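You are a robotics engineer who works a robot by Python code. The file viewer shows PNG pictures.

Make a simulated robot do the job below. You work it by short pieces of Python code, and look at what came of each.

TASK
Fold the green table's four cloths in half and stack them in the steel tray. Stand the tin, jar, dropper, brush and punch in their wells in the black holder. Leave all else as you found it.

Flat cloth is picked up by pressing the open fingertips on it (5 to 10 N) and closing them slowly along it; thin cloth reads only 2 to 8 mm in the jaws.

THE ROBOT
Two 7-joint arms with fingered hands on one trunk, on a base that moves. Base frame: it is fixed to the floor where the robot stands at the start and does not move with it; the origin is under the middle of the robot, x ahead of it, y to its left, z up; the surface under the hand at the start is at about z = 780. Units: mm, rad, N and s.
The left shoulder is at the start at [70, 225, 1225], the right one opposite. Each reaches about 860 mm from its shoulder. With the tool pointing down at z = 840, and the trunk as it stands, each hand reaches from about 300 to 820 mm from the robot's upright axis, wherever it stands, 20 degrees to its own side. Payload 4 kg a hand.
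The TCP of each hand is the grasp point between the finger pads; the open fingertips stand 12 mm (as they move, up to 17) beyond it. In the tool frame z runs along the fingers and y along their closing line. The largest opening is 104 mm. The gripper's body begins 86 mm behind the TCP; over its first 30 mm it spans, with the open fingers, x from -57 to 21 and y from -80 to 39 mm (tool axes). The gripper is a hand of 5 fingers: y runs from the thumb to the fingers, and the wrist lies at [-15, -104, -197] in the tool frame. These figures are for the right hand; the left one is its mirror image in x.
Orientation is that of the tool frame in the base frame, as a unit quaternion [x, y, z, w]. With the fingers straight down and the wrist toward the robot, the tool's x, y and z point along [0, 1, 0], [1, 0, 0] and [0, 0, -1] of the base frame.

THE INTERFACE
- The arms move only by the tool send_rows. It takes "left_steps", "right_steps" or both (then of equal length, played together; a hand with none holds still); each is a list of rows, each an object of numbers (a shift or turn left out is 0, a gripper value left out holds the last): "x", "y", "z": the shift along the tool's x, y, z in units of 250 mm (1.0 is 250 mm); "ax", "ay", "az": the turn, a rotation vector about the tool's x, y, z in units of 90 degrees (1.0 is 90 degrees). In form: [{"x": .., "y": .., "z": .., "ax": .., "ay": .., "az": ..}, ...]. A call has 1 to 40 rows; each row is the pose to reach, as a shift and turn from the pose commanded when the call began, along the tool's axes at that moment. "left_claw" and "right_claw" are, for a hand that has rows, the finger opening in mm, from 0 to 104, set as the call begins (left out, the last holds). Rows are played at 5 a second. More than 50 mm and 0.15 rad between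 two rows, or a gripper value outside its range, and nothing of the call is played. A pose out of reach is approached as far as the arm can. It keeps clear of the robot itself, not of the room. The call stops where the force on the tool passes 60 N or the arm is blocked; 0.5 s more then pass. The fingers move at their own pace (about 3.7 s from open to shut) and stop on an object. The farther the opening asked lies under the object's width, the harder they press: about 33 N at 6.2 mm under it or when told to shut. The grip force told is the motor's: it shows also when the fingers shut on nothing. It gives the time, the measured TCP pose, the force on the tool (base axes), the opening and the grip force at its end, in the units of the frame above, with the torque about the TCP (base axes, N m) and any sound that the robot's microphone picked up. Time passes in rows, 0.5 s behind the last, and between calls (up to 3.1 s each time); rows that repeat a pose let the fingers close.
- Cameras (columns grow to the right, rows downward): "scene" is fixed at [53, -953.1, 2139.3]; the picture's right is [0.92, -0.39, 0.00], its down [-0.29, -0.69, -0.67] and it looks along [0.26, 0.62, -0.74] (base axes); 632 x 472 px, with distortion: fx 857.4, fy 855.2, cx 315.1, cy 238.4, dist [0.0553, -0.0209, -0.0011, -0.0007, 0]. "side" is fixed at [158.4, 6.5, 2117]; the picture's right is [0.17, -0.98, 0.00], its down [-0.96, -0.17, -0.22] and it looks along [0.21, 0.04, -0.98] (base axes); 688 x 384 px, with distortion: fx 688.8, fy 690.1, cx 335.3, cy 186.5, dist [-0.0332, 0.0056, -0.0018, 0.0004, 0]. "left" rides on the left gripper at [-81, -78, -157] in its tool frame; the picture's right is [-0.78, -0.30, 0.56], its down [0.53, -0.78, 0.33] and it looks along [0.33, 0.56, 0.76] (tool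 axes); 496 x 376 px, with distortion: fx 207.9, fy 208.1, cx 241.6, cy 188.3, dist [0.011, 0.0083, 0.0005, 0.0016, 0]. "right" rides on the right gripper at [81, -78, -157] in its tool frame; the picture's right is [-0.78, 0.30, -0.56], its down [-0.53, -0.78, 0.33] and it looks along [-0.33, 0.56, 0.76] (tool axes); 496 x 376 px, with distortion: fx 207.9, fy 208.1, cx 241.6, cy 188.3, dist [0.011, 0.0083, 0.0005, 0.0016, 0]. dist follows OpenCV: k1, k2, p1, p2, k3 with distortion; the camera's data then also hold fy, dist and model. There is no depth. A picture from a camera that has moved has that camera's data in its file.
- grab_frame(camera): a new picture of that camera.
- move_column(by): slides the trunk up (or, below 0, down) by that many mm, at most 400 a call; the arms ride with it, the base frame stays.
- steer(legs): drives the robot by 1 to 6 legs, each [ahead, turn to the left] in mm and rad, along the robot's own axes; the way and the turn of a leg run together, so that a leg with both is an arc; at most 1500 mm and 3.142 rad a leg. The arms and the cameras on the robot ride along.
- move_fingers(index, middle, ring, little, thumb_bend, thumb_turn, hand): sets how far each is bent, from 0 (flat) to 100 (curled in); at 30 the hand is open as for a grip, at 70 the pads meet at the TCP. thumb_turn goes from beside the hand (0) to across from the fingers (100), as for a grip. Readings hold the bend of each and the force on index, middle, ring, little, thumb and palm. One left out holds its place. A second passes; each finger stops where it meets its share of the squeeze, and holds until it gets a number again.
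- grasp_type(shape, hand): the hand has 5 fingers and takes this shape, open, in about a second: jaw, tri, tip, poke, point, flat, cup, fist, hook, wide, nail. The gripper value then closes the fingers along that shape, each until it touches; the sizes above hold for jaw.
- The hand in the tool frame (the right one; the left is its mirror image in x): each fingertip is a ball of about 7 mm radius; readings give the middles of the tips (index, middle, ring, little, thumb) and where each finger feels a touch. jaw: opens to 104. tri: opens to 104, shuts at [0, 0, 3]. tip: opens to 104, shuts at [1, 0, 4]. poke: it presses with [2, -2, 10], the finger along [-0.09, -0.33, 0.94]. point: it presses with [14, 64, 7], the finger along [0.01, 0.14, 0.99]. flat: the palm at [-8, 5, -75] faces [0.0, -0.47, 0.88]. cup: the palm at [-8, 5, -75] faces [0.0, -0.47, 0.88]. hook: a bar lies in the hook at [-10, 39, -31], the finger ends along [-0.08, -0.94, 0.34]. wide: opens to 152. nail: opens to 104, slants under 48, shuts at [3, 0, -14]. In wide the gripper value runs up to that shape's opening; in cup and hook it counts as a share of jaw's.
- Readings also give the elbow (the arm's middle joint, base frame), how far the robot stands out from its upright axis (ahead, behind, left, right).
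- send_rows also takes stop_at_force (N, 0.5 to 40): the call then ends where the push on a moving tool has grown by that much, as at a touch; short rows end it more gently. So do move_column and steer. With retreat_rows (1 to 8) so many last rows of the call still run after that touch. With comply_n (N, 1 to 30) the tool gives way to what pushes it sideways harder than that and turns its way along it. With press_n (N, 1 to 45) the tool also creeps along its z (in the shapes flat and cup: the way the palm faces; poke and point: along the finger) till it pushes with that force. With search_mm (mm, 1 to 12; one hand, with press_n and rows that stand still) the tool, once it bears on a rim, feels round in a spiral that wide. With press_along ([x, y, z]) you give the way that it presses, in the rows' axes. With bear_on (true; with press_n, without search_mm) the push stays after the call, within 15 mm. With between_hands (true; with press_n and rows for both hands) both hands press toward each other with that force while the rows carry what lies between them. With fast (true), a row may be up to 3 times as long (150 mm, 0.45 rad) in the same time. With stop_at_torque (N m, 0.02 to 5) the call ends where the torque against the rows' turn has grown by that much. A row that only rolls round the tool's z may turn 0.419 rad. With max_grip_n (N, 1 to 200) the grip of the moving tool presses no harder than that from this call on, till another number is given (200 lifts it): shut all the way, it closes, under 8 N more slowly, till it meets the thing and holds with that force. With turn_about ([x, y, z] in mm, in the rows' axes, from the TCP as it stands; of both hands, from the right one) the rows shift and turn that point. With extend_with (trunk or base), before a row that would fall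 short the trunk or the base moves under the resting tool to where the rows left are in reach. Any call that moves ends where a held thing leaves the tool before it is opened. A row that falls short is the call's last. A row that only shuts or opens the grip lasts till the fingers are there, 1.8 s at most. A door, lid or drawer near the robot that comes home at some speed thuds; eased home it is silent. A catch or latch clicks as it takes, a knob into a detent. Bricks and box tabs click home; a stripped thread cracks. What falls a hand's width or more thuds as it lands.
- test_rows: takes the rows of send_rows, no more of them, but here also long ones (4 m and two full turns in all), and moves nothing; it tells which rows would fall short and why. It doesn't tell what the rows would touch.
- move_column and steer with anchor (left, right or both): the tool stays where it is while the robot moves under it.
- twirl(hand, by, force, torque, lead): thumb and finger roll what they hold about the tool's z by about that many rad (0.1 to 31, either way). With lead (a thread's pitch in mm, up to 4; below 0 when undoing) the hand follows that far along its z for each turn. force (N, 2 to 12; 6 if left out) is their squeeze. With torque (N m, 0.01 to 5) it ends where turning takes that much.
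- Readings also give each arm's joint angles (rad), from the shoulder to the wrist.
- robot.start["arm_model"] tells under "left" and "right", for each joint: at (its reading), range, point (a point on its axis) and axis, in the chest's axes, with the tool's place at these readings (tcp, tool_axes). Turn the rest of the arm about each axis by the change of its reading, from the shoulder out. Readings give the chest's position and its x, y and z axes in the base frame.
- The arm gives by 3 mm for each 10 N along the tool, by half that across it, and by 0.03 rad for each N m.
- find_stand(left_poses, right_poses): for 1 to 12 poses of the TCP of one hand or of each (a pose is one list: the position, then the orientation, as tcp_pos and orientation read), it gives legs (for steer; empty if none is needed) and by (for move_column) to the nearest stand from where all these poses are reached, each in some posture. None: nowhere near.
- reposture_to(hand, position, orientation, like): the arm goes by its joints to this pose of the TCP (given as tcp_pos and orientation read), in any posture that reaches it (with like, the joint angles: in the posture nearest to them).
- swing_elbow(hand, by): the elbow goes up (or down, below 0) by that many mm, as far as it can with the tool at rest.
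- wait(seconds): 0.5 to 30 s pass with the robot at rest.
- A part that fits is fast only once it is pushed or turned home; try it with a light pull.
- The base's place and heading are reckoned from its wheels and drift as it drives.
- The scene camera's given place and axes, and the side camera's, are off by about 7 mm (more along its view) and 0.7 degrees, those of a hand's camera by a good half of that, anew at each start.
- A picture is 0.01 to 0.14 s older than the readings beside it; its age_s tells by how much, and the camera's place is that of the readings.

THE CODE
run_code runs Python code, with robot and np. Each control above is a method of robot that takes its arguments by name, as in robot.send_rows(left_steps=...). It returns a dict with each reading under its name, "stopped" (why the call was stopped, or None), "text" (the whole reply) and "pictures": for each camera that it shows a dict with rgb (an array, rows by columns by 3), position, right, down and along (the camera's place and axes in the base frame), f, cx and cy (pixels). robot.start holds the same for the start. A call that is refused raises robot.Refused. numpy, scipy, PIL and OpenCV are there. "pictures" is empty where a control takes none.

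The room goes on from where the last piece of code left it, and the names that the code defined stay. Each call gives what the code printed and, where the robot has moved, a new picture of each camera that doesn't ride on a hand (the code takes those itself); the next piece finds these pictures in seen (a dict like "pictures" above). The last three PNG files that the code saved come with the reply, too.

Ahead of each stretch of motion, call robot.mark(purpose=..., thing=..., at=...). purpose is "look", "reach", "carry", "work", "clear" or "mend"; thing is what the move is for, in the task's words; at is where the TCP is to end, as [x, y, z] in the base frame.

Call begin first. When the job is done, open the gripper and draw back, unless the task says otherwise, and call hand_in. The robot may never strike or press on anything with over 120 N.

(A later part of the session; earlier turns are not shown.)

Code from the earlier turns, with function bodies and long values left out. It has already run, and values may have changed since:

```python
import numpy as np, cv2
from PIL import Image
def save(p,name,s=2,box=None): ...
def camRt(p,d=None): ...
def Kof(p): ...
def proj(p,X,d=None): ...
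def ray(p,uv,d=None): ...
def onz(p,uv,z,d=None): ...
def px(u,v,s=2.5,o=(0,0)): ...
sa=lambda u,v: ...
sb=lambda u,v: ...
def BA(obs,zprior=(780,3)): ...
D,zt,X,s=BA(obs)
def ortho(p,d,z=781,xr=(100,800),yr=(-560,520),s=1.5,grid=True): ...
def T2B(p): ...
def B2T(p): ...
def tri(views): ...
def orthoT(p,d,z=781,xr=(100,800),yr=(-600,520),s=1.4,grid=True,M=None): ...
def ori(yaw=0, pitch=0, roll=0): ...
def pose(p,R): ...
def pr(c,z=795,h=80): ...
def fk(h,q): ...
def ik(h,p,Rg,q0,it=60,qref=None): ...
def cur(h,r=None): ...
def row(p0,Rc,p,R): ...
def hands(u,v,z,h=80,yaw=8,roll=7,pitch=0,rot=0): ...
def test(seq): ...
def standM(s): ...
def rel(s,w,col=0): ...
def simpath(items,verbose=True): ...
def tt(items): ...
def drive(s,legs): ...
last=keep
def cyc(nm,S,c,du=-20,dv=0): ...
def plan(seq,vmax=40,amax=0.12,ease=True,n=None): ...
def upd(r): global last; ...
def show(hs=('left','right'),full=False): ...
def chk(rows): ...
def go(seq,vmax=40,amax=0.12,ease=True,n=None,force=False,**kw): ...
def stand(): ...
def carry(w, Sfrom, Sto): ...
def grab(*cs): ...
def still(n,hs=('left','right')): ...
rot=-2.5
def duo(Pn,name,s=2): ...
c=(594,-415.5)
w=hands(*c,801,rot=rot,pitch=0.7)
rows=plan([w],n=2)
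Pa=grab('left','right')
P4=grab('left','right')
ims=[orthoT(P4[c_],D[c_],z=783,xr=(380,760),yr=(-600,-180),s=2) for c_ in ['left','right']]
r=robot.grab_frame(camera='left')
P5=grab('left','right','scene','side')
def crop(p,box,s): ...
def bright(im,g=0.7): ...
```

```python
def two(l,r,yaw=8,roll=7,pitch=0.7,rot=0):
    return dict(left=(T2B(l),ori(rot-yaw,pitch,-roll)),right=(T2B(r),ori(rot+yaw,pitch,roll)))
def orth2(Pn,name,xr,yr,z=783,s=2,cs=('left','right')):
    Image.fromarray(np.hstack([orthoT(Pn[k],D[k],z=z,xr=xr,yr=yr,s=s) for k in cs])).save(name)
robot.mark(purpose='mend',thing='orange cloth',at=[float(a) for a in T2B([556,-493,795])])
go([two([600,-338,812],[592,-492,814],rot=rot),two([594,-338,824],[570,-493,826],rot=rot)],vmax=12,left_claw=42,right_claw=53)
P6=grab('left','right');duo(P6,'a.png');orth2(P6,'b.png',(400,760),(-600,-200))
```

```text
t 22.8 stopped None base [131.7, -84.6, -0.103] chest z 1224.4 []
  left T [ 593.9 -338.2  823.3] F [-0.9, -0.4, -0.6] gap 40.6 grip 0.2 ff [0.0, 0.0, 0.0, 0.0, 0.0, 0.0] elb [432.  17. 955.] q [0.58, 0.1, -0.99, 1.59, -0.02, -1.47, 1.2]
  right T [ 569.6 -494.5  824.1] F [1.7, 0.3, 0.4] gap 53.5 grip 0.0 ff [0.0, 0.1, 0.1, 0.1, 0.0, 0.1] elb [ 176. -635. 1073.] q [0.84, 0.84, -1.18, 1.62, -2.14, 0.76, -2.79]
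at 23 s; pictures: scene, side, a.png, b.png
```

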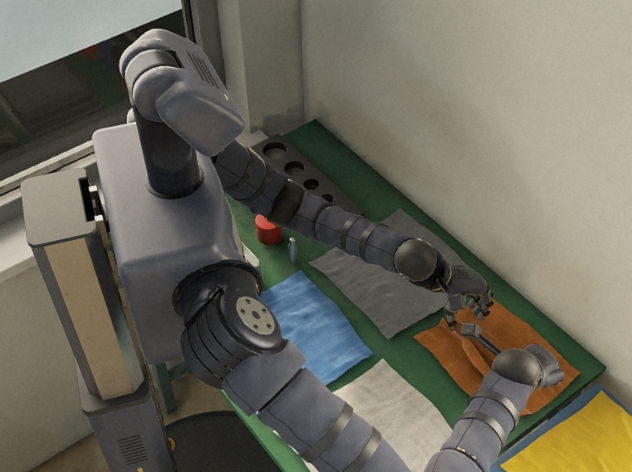

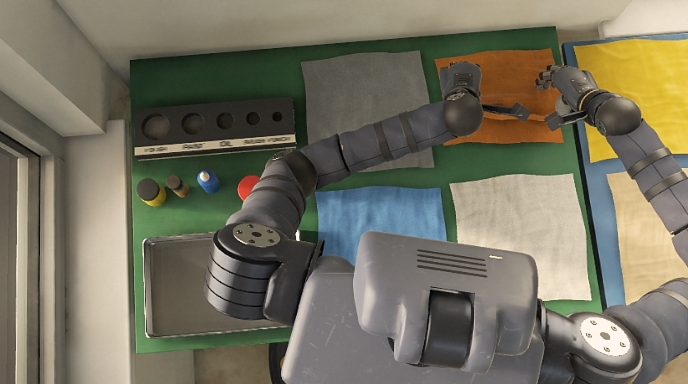

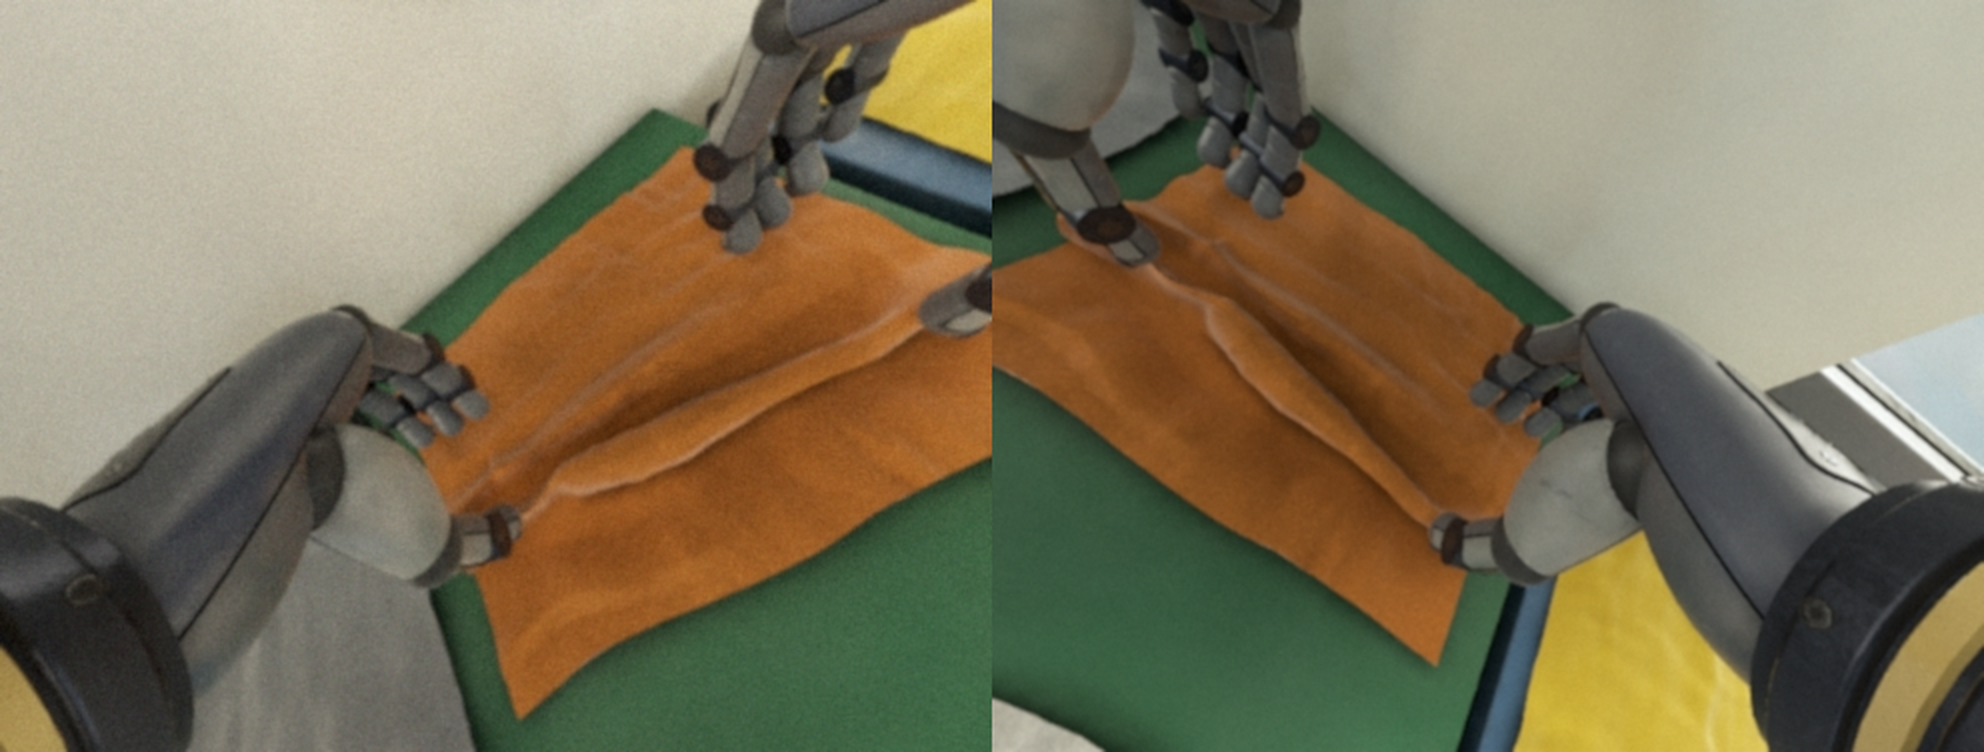

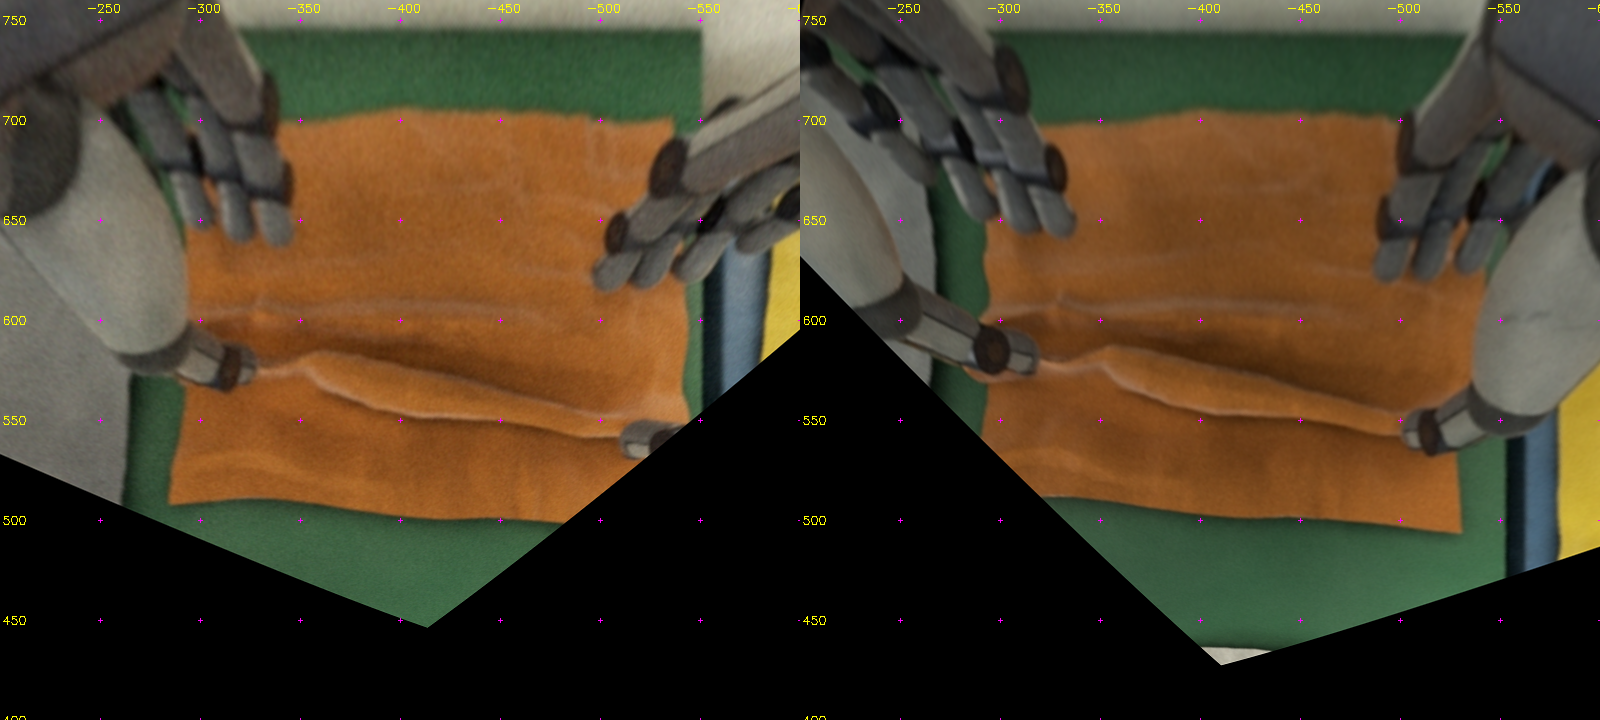

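```python
go([two([586,-336,815],[557,-494,816],rot=rot),two([585,-336,797],[556,-494,798],rot=rot)],vmax=12)
r=upd(robot.send_rows(**still(6),press_n=5));show()
r=upd(robot.send_rows(**still(9),press_n=5,left_claw=104,right_claw=100));show(full=True)
P6=grab('left','right');duo(P6,'a.png');orth2(P6,'b.png',(400,760),(-600,-200))
```

```text
t 24.7 stopped None base [131.7, -84.6, -0.103] chest z 1224.4 []
  left T [ 584.8 -336.8  796.6] F [0.5, -0.2, 2.8] gap 40.6 grip 0.1 ff [0.0, 0.0, 0.0, 0.0, 0.1, 0.0] elb [421.  21. 947.] q [0.54, 0.1, -1.01, 1.56, -0.06, -1.42, 1.23]
  right T [ 556.4 -493.   798.2] F [0.2, -0.2, 0.3] gap 53.5 grip 0.0 ff [0.0, 0.1, 0.1, 0.0, 0.1, 0.1] elb [ 166. -633. 1065.] q [0.78, 0.84, -1.19, 1.61, -2.2, 0.7, -2.77]
t 26.4 stopped None base [131.7, -84.6, -0.103] chest z 1224.5 []
  left T [ 584.5 -336.6  793.1] F [-0.8, 0.5, 2.9] gap 40.9 grip 0.1 ff [0.0, 0.1, 0.0, 0.0, 0.0, 0.0] elb [420.  22. 946.] q [0.54, 0.1, -1.01, 1.55, -0.06, -1.4, 1.23]
  right T [ 557.  -491.8  793.5] F [0.5, -1.5, 5.8] gap 53.5 grip 0.1 ff [0.1, 0.0, 0.0, 0.0, 0.0, 0.0] elb [ 167. -631. 1062.] q [0.78, 0.84, -1.19, 1.6, -2.21, 0.69, -2.76]
t 33.5 stopped None base [131.7, -84.6, -0.103] chest z 1224.4 []
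  left T [ 585.1 -337.2  792.2] F [-1.7, -1.0, 5.8] gap 97.7 grip 0.0 ff [0.0, 4.0, 0.1, 0.1, 0.1, 0.1] elb [419.  21. 946.] q [0.53, 0.1, -1.01, 1.55, -0.07, -1.4, 1.24]
    tips [[-5.7, 57.2, 3.5], [11.2, 58.7, 4.8], [26.8, 59.2, 0.2], [42.7, 57.0, -19.0], [-0.1, -58.7, 2.0]]
  right T [ 557.8 -490.6  792.6] F [2.2, 1.6, 5.2] gap 97.7 grip 0.0 ff [0.1, 0.1, 0.1, 0.1, 0.0, 0.0] elb [ 167. -630. 1061.] q [0.77, 0.84, -1.19, 1.6, -2.2, 0.68, -2.77]
    tips [[5.3, 56.8, 3.4], [-10.8, 58.0, 3.0], [-27.8, 58.3, 0.0], [-42.6, 56.1, -18.1], [0.0, -58.7, 1.9]]
at 34 s; pictures: scene, side, a.png, b.png
```

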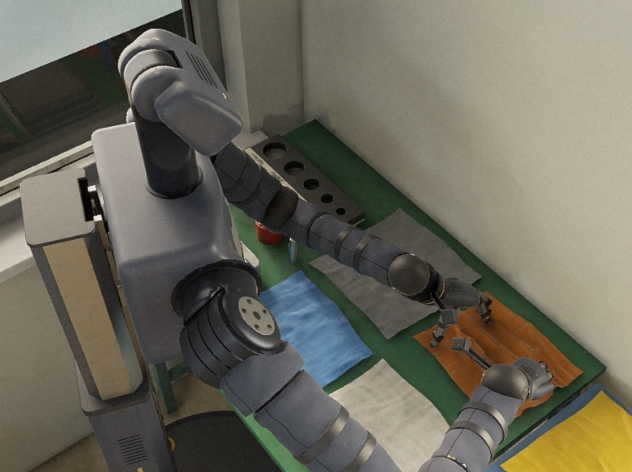

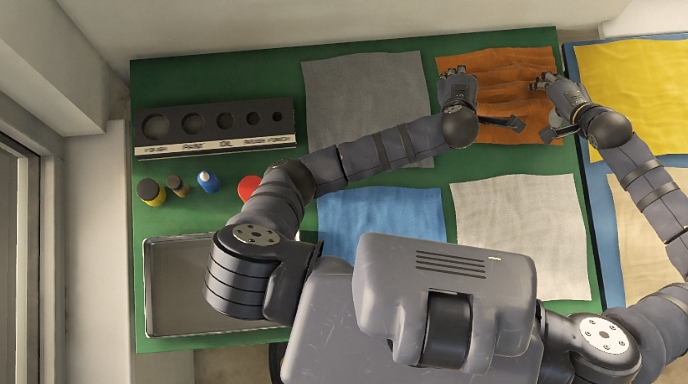

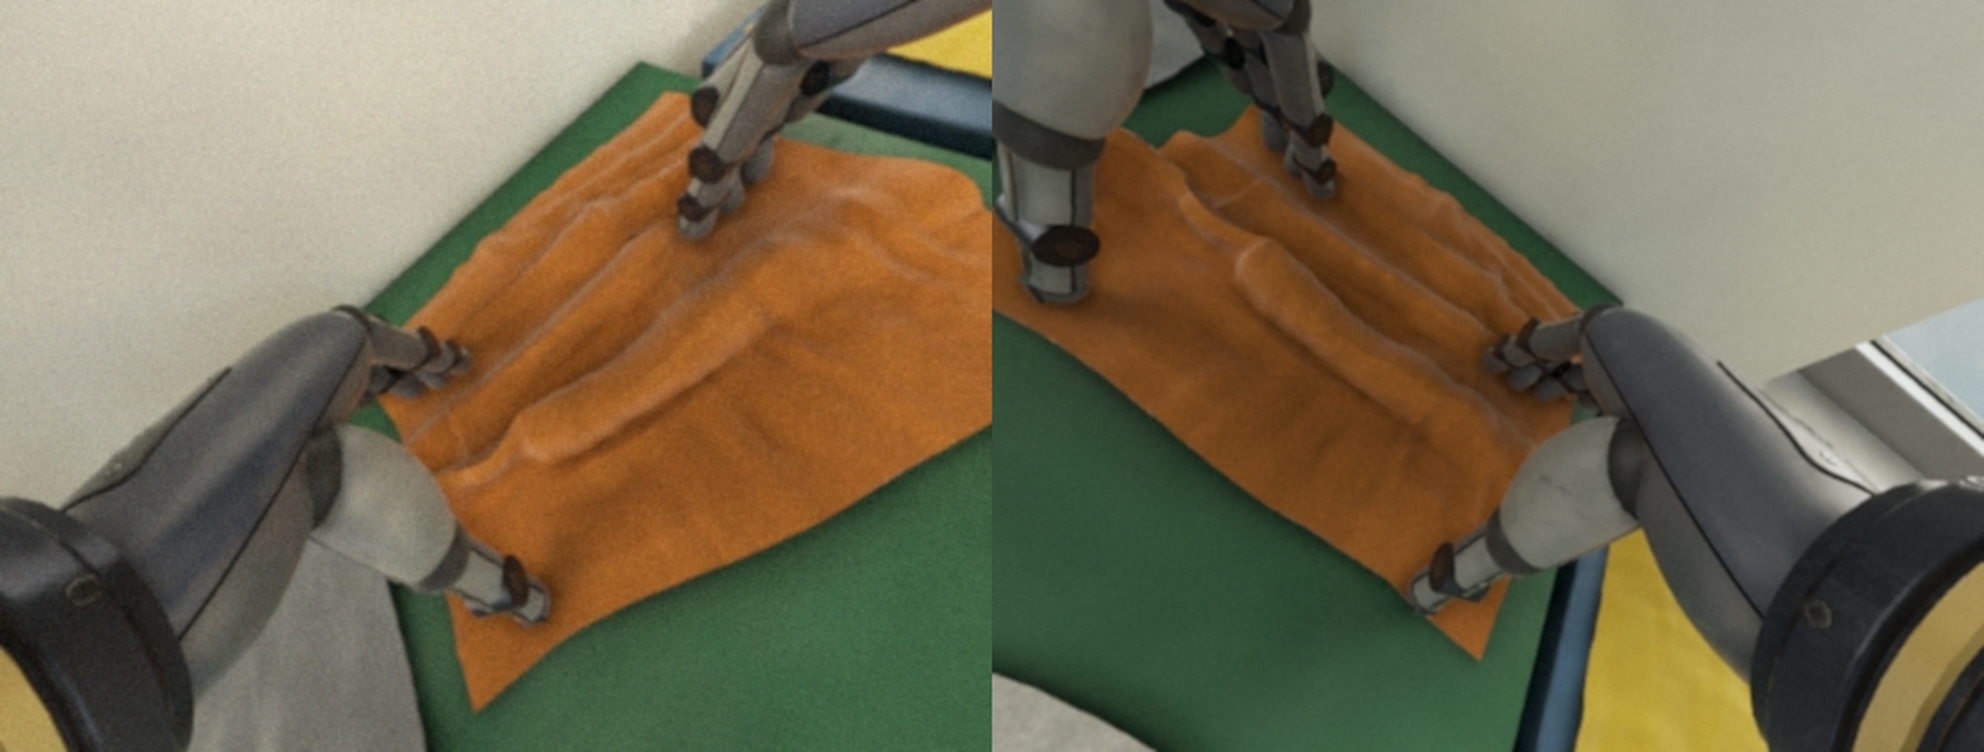

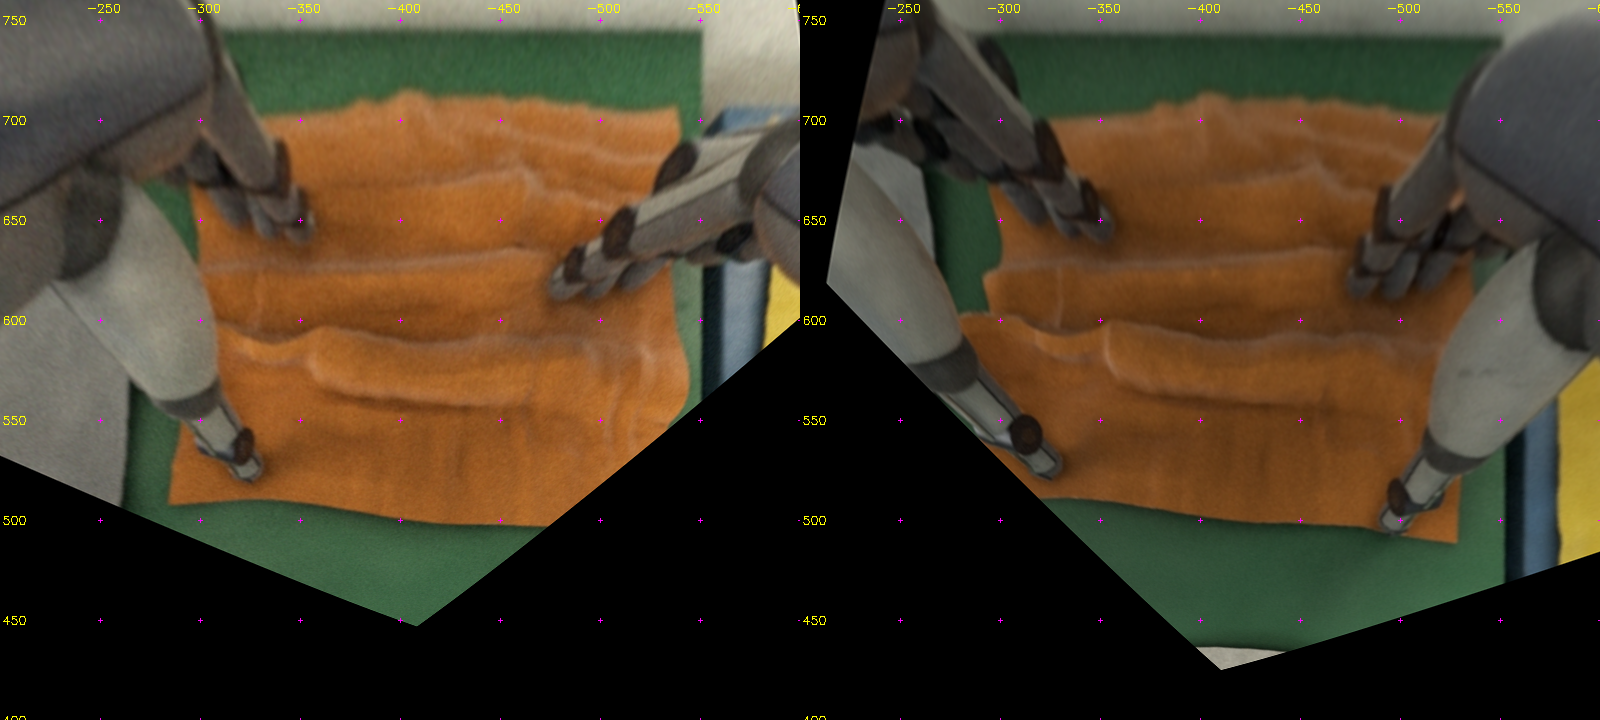

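```python
robot.mark(purpose='mend',thing='orange cloth',at=[float(a) for a in T2B([525,-490,799])])
go([two([585,-337,803],[562,-490,804],rot=rot,pitch=3),two([583,-337,801],[570,-490,801],rot=rot,pitch=6)],vmax=8)
r=upd(robot.send_rows(**still(7),press_n=7));show(full=True)
pl,Rl=cur('left');pr_,Rr=cur('right')
w=dict(left=(pl+T2B([-62,0,0]),Rl),right=(pr_+T2B([-46,0,0]),Rr))
go([w],n=10,press_n=7)
P6=grab('left','right');duo(P6,'a.png');orth2(P6,'b.png',(400,760),(-600,-200))
```

```text
t 35.4 stopped None base [131.7, -84.6, -0.103] chest z 1224.4 []
  left T [ 582.6 -337.6  798.1] F [1.9, 0.0, 1.5] gap 96.7 grip 0.0 ff [0.0, 0.0, 0.1, 0.1, 0.1, 0.0] elb [414.  26. 942.] q [0.52, 0.11, -1.04, 1.59, -0.15, -1.4, 1.27]
  right T [ 568.8 -490.7  797. ] F [-0.4, -0.6, -0.6] gap 98.3 grip 0.0 ff [0.0, 0.1, 0.0, 0.1, 0.0, 0.0] elb [ 163. -629. 1059.] q [0.75, 0.84, -1.17, 1.6, -2.25, 0.61, -2.76]
t 37.3 stopped None base [131.7, -84.6, -0.103] chest z 1224.4 []
  left T [ 583.5 -338.2  795.1] F [3.6, -2.6, 7.6] gap 103.0 grip 0.0 ff [0.1, 0.1, 0.1, 0.0, 0.0, 0.1] elb [414.  25. 942.] q [0.51, 0.11, -1.04, 1.57, -0.16, -1.38, 1.27]
    tips [[-5.7, 57.2, 3.5], [11.2, 58.7, 4.8], [26.8, 59.2, 0.2], [42.7, 57.0, -19.0], [0.7, -59.0, 2.5]]
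  right T [ 569.3 -490.2  795.1] F [0.9, -2.0, 7.4] gap 95.7 grip 0.1 ff [0.0, 0.0, 0.0, 0.0, 0.4, 0.0] elb [ 165. -629. 1058.] q [0.76, 0.83, -1.18, 1.59, -2.24, 0.61, -2.77]
    tips [[5.3, 56.8, 3.4], [-10.1, 56.8, 4.0], [-27.8, 58.3, 0.0], [-42.6, 56.1, -18.1], [0.2, -57.8, 1.7]]
t 39.8 stopped None base [131.7, -84.6, -0.103] chest z 1224.4 []
  left T [ 523.4 -338.   793.8] F [3.6, 0.8, 4.2] gap 96.4 grip 0.0 ff [0.0, 0.0, 0.1, 0.0, 0.1, 0.0] elb [384.  28. 926.] q [0.42, 0.09, -1.1, 1.69, -0.26, -1.48, 1.31]
  right T [ 526.3 -489.4  796.8] F [4.1, 3.2, 6.9] gap 87.8 grip 0.1 ff [0.0, 0.0, 0.0, 0.0, 0.0, 0.0] elb [ 127. -641. 1066.] q [0.67, 0.94, -1.15, 1.74, -2.33, 0.59, -2.68]
at 40 s; pictures: scene, side, a.png, b.png
```

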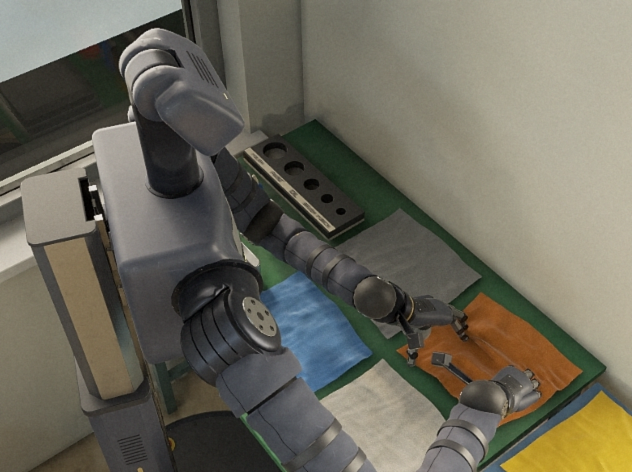

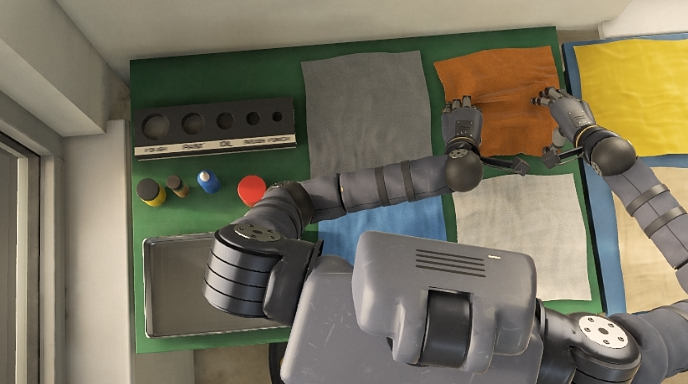

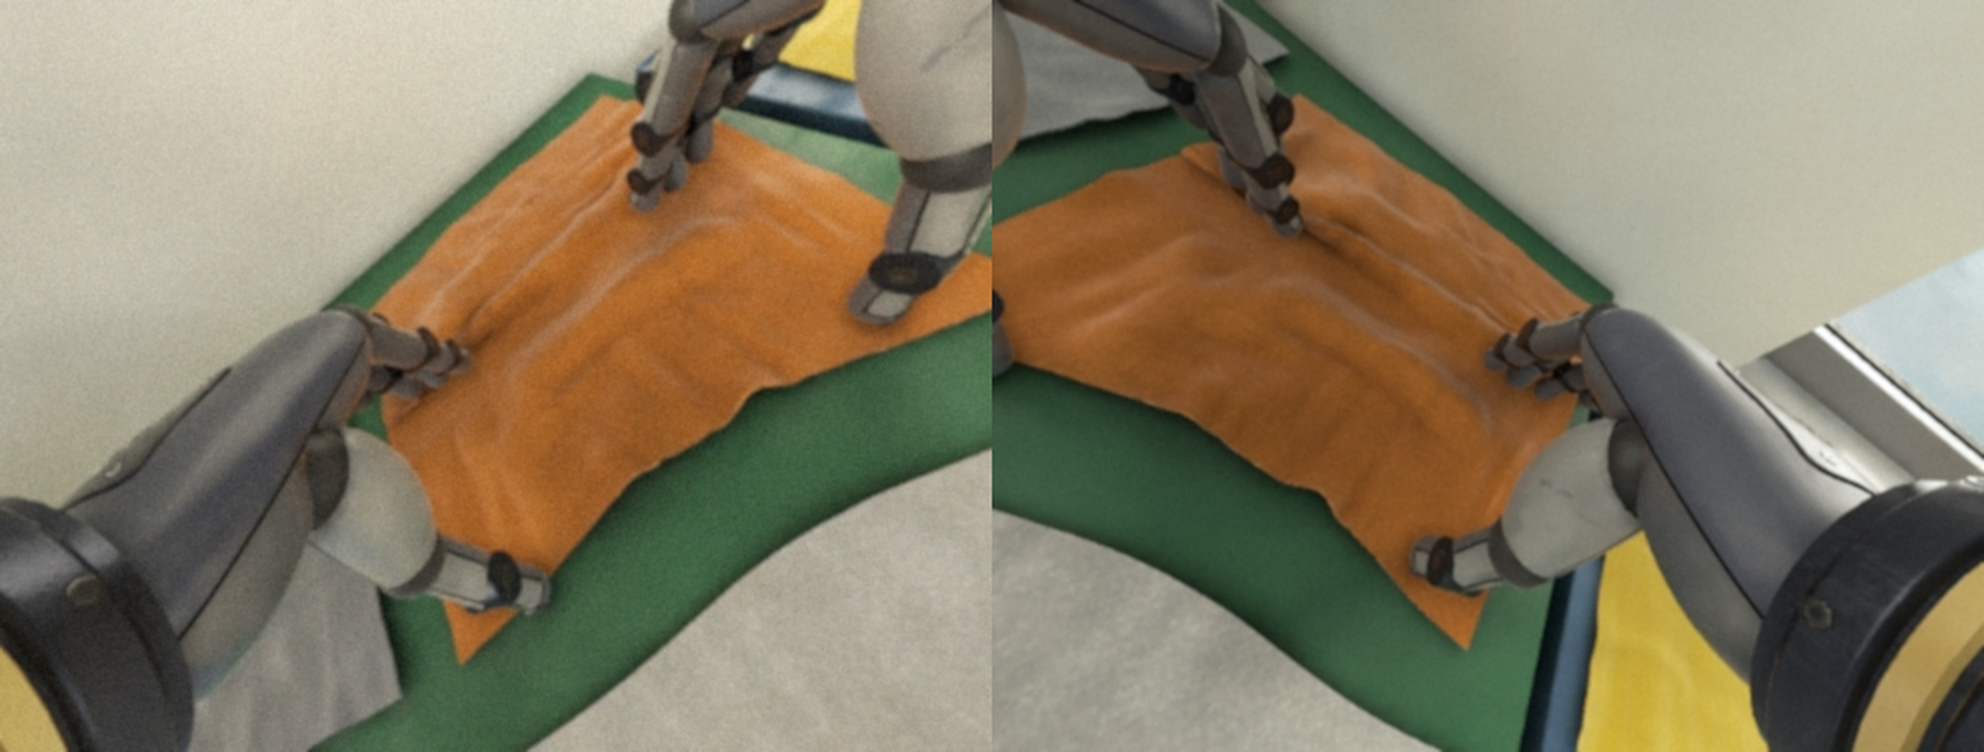

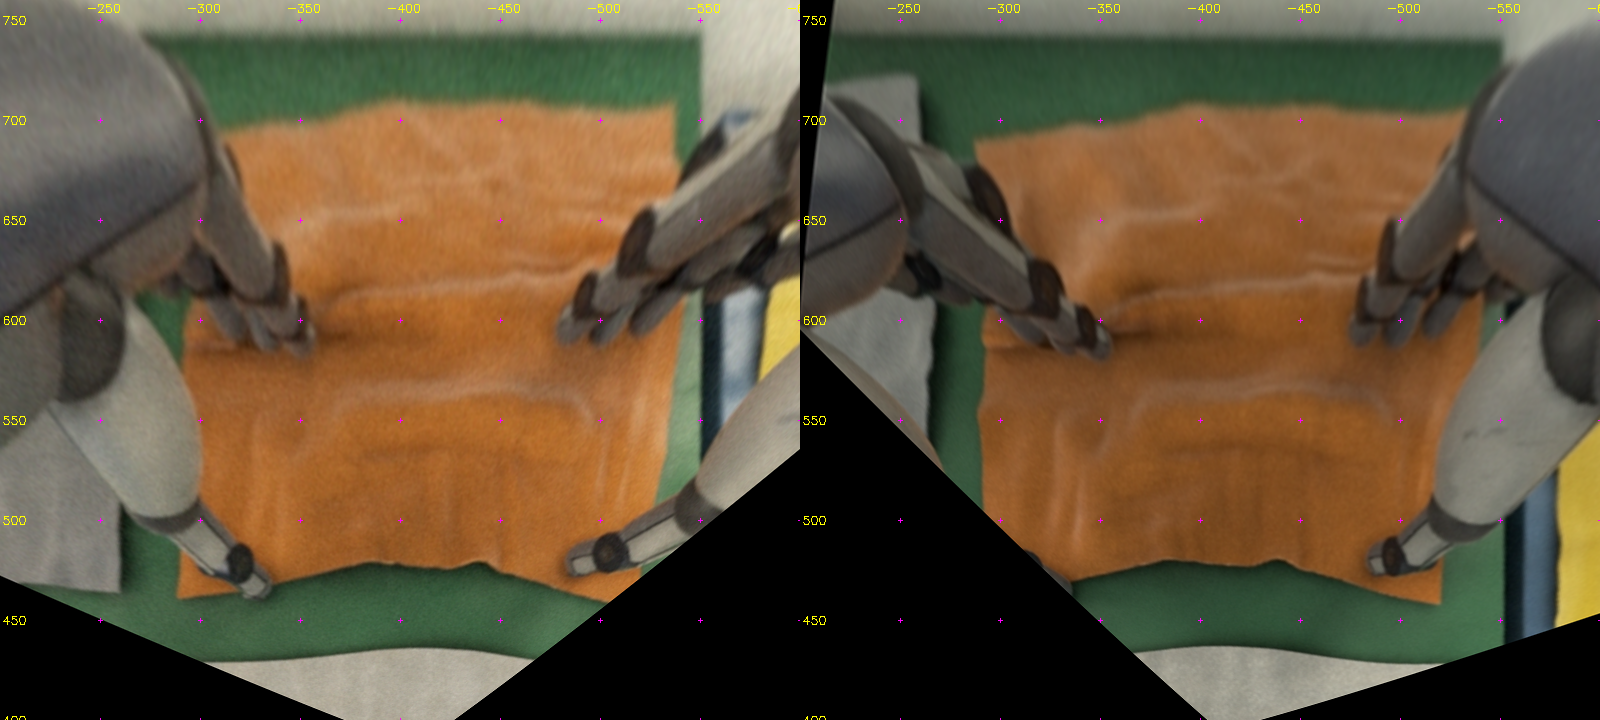

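```python
robot.mark(purpose='reach',thing='orange cloth',at=[float(a) for a in T2B([582,-500,793])])
go([two([530,-336,812],[532,-491,813],pitch=5),two([580,-325,822],[579,-500,822],yaw=4,pitch=1)],vmax=20)
r=upd(robot.grasp_type(shape='tip',hand='left'));r=upd(robot.grasp_type(shape='tip',hand='right'));show(full=True)
P6=grab('left','right');duo(P6,'a.png');orth2(P6,'b.png',(400,760),(-600,-200))
```

```text
t 41.8 stopped None base [131.7, -84.6, -0.103] chest z 1224.4 []
  left T [ 578.4 -324.8  818.7] F [-1.0, -1.2, 0.5] gap 97.7 grip 0.0 ff [0.0, 0.0, 0.0, 0.0, 0.0, 0.0] elb [404.  17. 938.] q [0.49, 0.07, -0.95, 1.64, -0.16, -1.55, 1.26]
  right T [ 575.4 -501.4  816.5] F [0.7, 0.6, -0.1] gap 93.1 grip 0.1 ff [0.0, 0.1, 0.0, 0.0, 0.0, 0.0] elb [ 179. -632. 1071.] q [0.84, 0.83, -1.18, 1.58, -2.15, 0.73, -2.78]
t 43.7 stopped None base [131.7, -84.6, -0.103] chest z 1224.4 []
  left T [ 578.  -325.2  818.8] F [-0.3, -0.2, 1.6] gap 93.1 grip 0.0 ff [0.1, 0.0, 0.1, 0.0, 0.0, 0.0] elb [404.  17. 938.] q [0.49, 0.07, -0.95, 1.65, -0.16, -1.54, 1.26]
    tips [[-0.4, 58.7, 2.7], [9.5, -4.0, -46.7], [25.6, -6.7, -55.0], [36.2, -7.4, -61.9], [0.5, -59.1, 0.9]]
  right T [ 575.4 -501.3  816.4] F [0.6, 0.8, 0.0] gap 96.0 grip 0.0 ff [0.0, 0.0, 0.0, 0.0, 0.0, 0.0] elb [ 178. -633. 1071.] q [0.84, 0.83, -1.18, 1.58, -2.15, 0.73, -2.78]
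    tips [[0.3, 57.9, 1.7], [-9.1, -4.4, -44.9], [-25.4, -7.1, -48.2], [-35.9, -9.3, -55.3], [-0.8, -60.2, 2.2]]
at 44 s; pictures: scene, side, a.png, b.png
```

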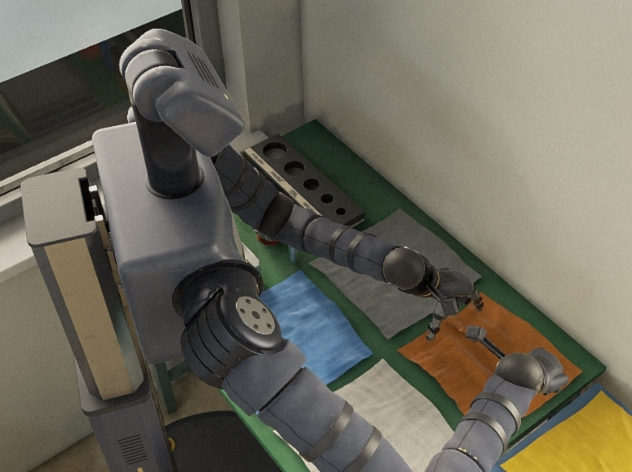

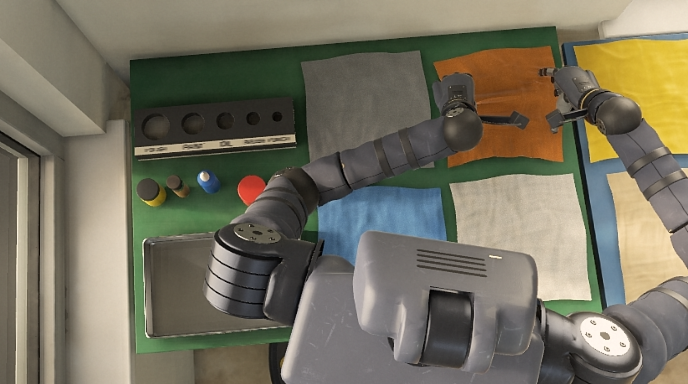

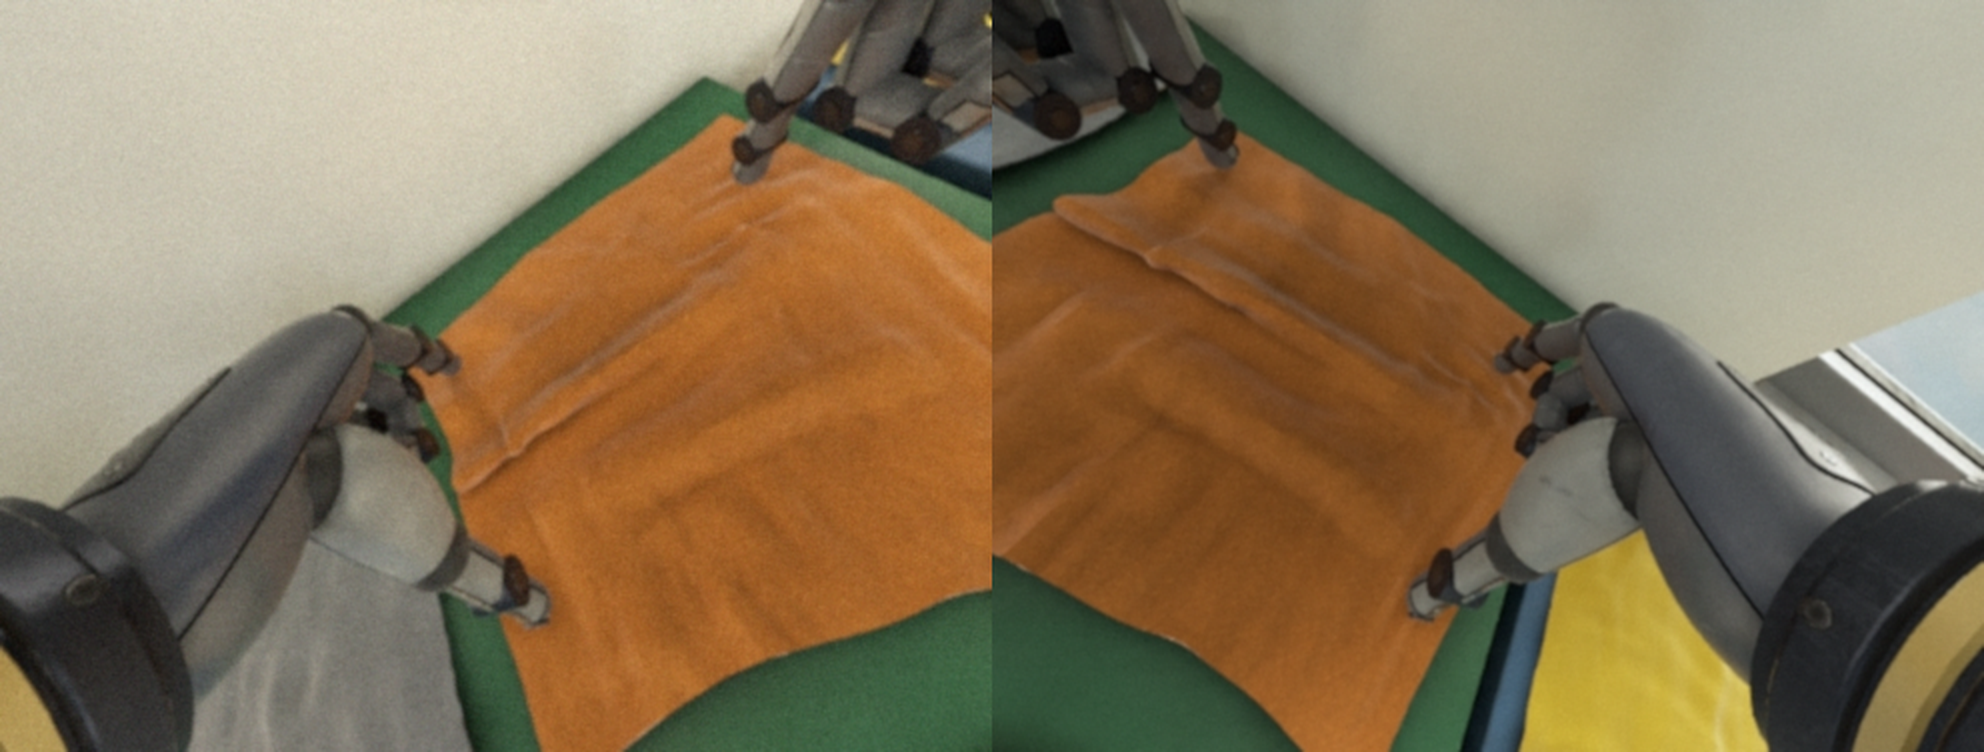

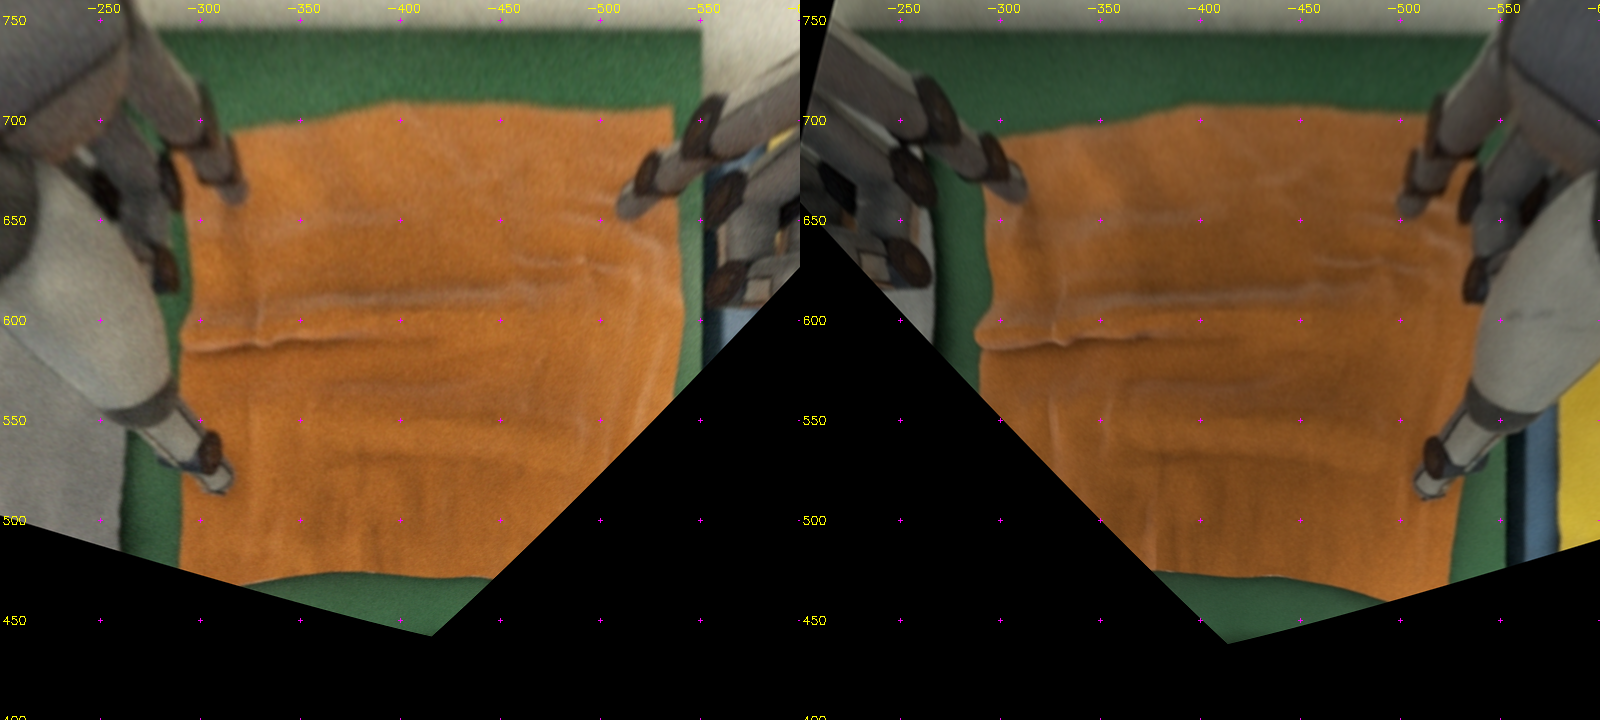

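```python
go([two([582,-325,812],[582,-499,812],yaw=4,pitch=1),two([582,-325,797],[582,-499,797],yaw=4,pitch=1)],n=8,left_claw=52,right_claw=52)
def tipz():
    for h in ['left','right']:
        p,R=cur(h);t=np.array(last[h+'_fingertips']);print('   ',h,'index',B2T(p+R@t[0]),'thumb',B2T(p+R@t[4]))
tipz()
r=upd(robot.send_rows(**still(7),press_n=9));show(full=True);tipz()
P6=grab('left','right');duo(P6,'a.png')
```

```text
t 48.0 stopped None base [131.7, -84.6, -0.103] chest z 1224.2 []
  left T [ 581.5 -325.1  796.5] F [-0.1, -0.2, 1.8] gap 51.2 grip 0.0 ff [0.0, 0.1, 0.0, 0.1, 0.0, 0.1] elb [404.  19. 938.] q [0.48, 0.08, -0.96, 1.58, -0.15, -1.49, 1.28]
  right T [ 582.1 -499.2  797.5] F [0.3, 3.3, 0.2] gap 51.2 grip 0.0 ff [0.0, 0.0, 0.0, 0.1, 0.1, 0.0] elb [ 186. -625. 1062.] q [0.82, 0.79, -1.2, 1.52, -2.18, 0.7, -2.78]
    left index [ 613.6 -328.3  794.1] thumb [ 548.  -323.2  792.5]
    right index [ 615.  -495.9  793.7] thumb [ 549.2 -501.5  793.8]
t 49.5 stopped None base [131.7, -84.6, -0.103] chest z 1224.3 []
  left T [ 581.3 -326.4  792.7] F [0.2, 1.5, 9.5] gap 51.8 grip 0.0 ff [0.0, 0.1, 0.0, 0.1, 0.0, 0.1] elb [403.  17. 937.] q [0.48, 0.07, -0.96, 1.57, -0.15, -1.47, 1.28]
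    tips [[-0.6, 32.2, 3.0], [9.5, -4.0, -46.7], [24.9, -6.5, -55.7], [37.6, -7.9, -61.2], [0.6, -34.1, 3.0]]
  right T [ 583.1 -497.3  792.9] F [0.4, -0.9, 8.0] gap 52.5 grip 0.1 ff [0.0, 0.0, 0.1, 0.1, 0.0, 0.0] elb [ 190. -623. 1060.] q [0.82, 0.77, -1.2, 1.5, -2.18, 0.7, -2.79]
    tips [[0.5, 33.0, 4.4], [-9.1, -4.0, -47.2], [-25.4, -7.4, -55.0], [-35.9, -6.9, -61.6], [-1.5, -35.0, 3.4]]
    left index [ 613.4 -329.8  790.2] thumb [ 547.3 -323.7  789.2]
    right index [ 616.  -493.9  789.1] thumb [ 548.3 -500.8  788.8]
at 50 s; pictures: scene, side, a.png
```

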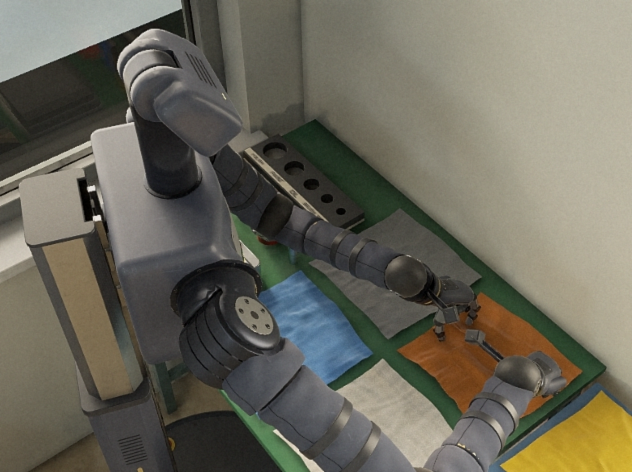

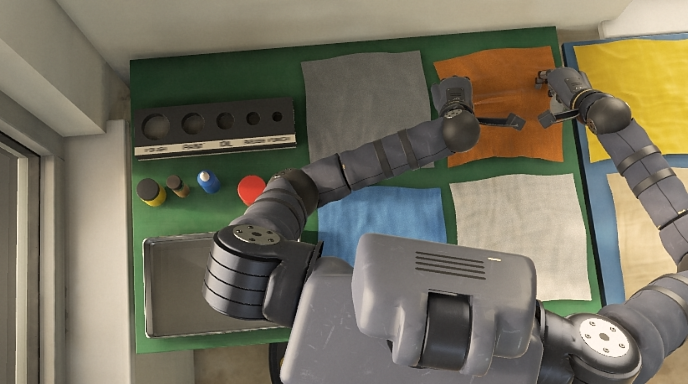

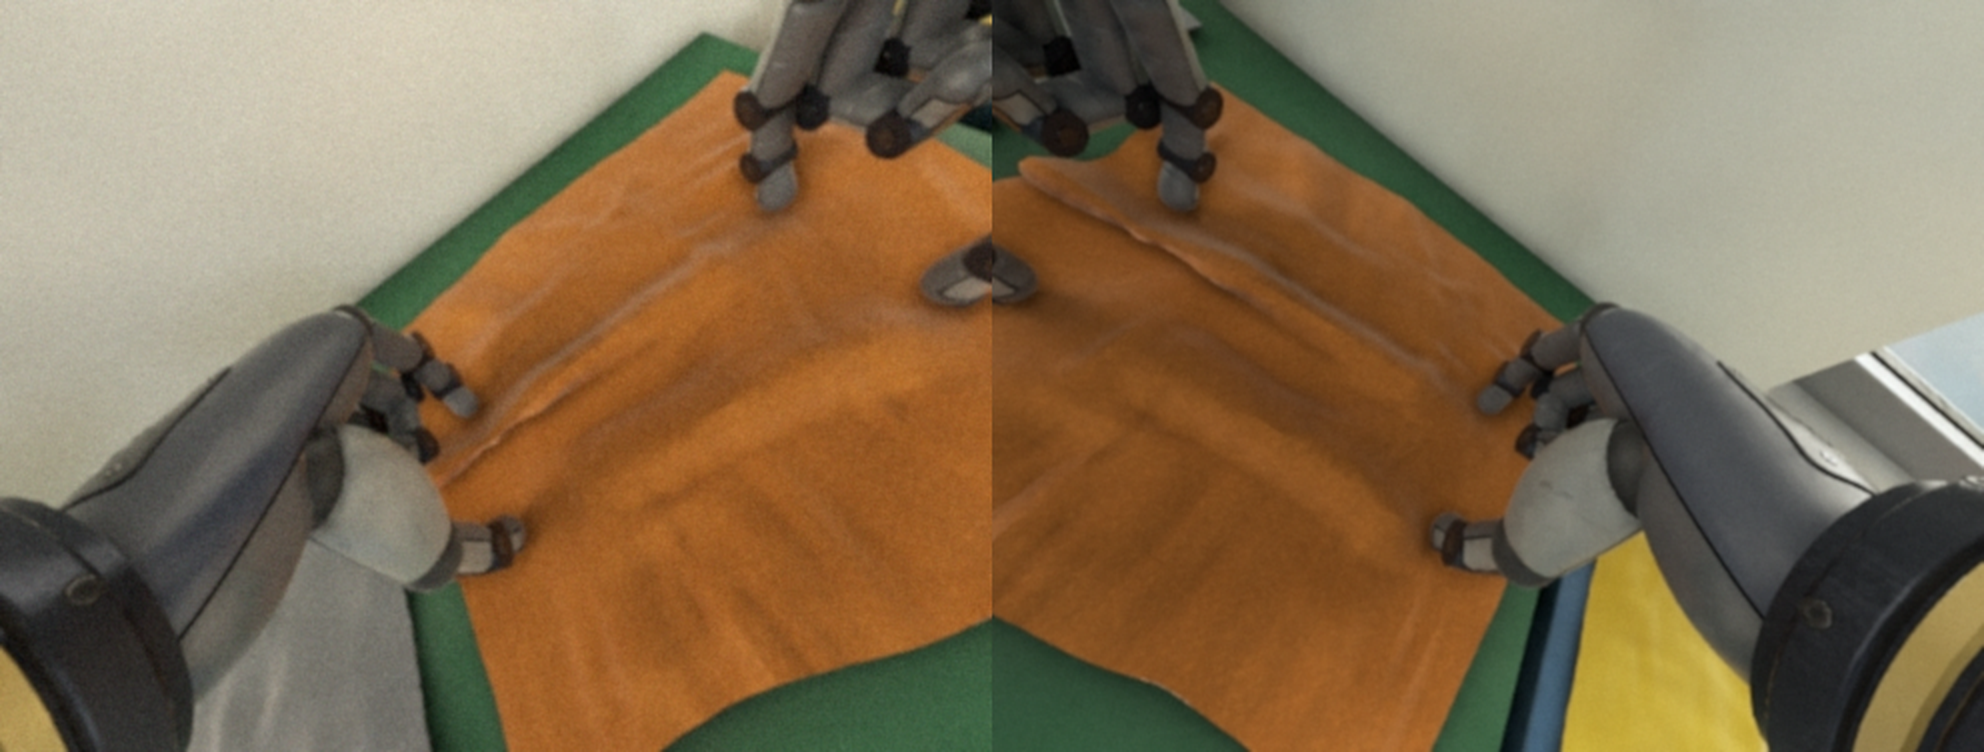

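```python
robot.mark(purpose='work',thing='orange cloth',at=[float(a) for a in last['right_tcp_pos']])
r=upd(robot.send_rows(**still(3),press_n=9,left_claw=34,right_claw=34,max_grip_n=7));show(full=True);tipz()
P6=grab('left','right');duo(P6,'a.png');orth2(P6,'b.png',(400,760),(-600,-200))
```

```text
t 51.8 stopped None base [131.7, -84.6, -0.103] chest z 1224.3 []
  left T [ 578.8 -326.5  792.5] F [-3.8, 0.6, 10.0] gap 30.0 grip 1.4 ff [0.1, 0.0, 0.0, 0.0, 0.0, 0.1] elb [402.  17. 937.] q [0.48, 0.07, -0.96, 1.57, -0.15, -1.47, 1.28]
    tips [[-1.1, 14.8, 2.9], [8.6, -2.3, -54.4], [25.5, -7.6, -62.2], [35.2, -6.8, -67.6], [1.2, -28.7, 2.8]]
  right T [ 581.  -497.1  792.8] F [-3.3, -0.4, 8.5] gap 28.4 grip 1.6 ff [0.1, 0.0, 0.1, 0.1, 0.1, 0.0] elb [ 188. -622. 1060.] q [0.82, 0.78, -1.2, 1.5, -2.18, 0.69, -2.79]
    tips [[0.1, 17.1, 2.8], [-9.1, -4.3, -54.6], [-24.5, -5.6, -62.1], [-37.0, -6.9, -68.4], [0.4, -25.2, 2.9]]
    left index [ 593.5 -329.   789.9] thumb [ 550.2 -323.6  789.3]
    right index [ 598.1 -495.5  790.3] thumb [ 555.9 -498.1  789.6]
at 52 s; pictures: scene, side, a.png, b.png
```

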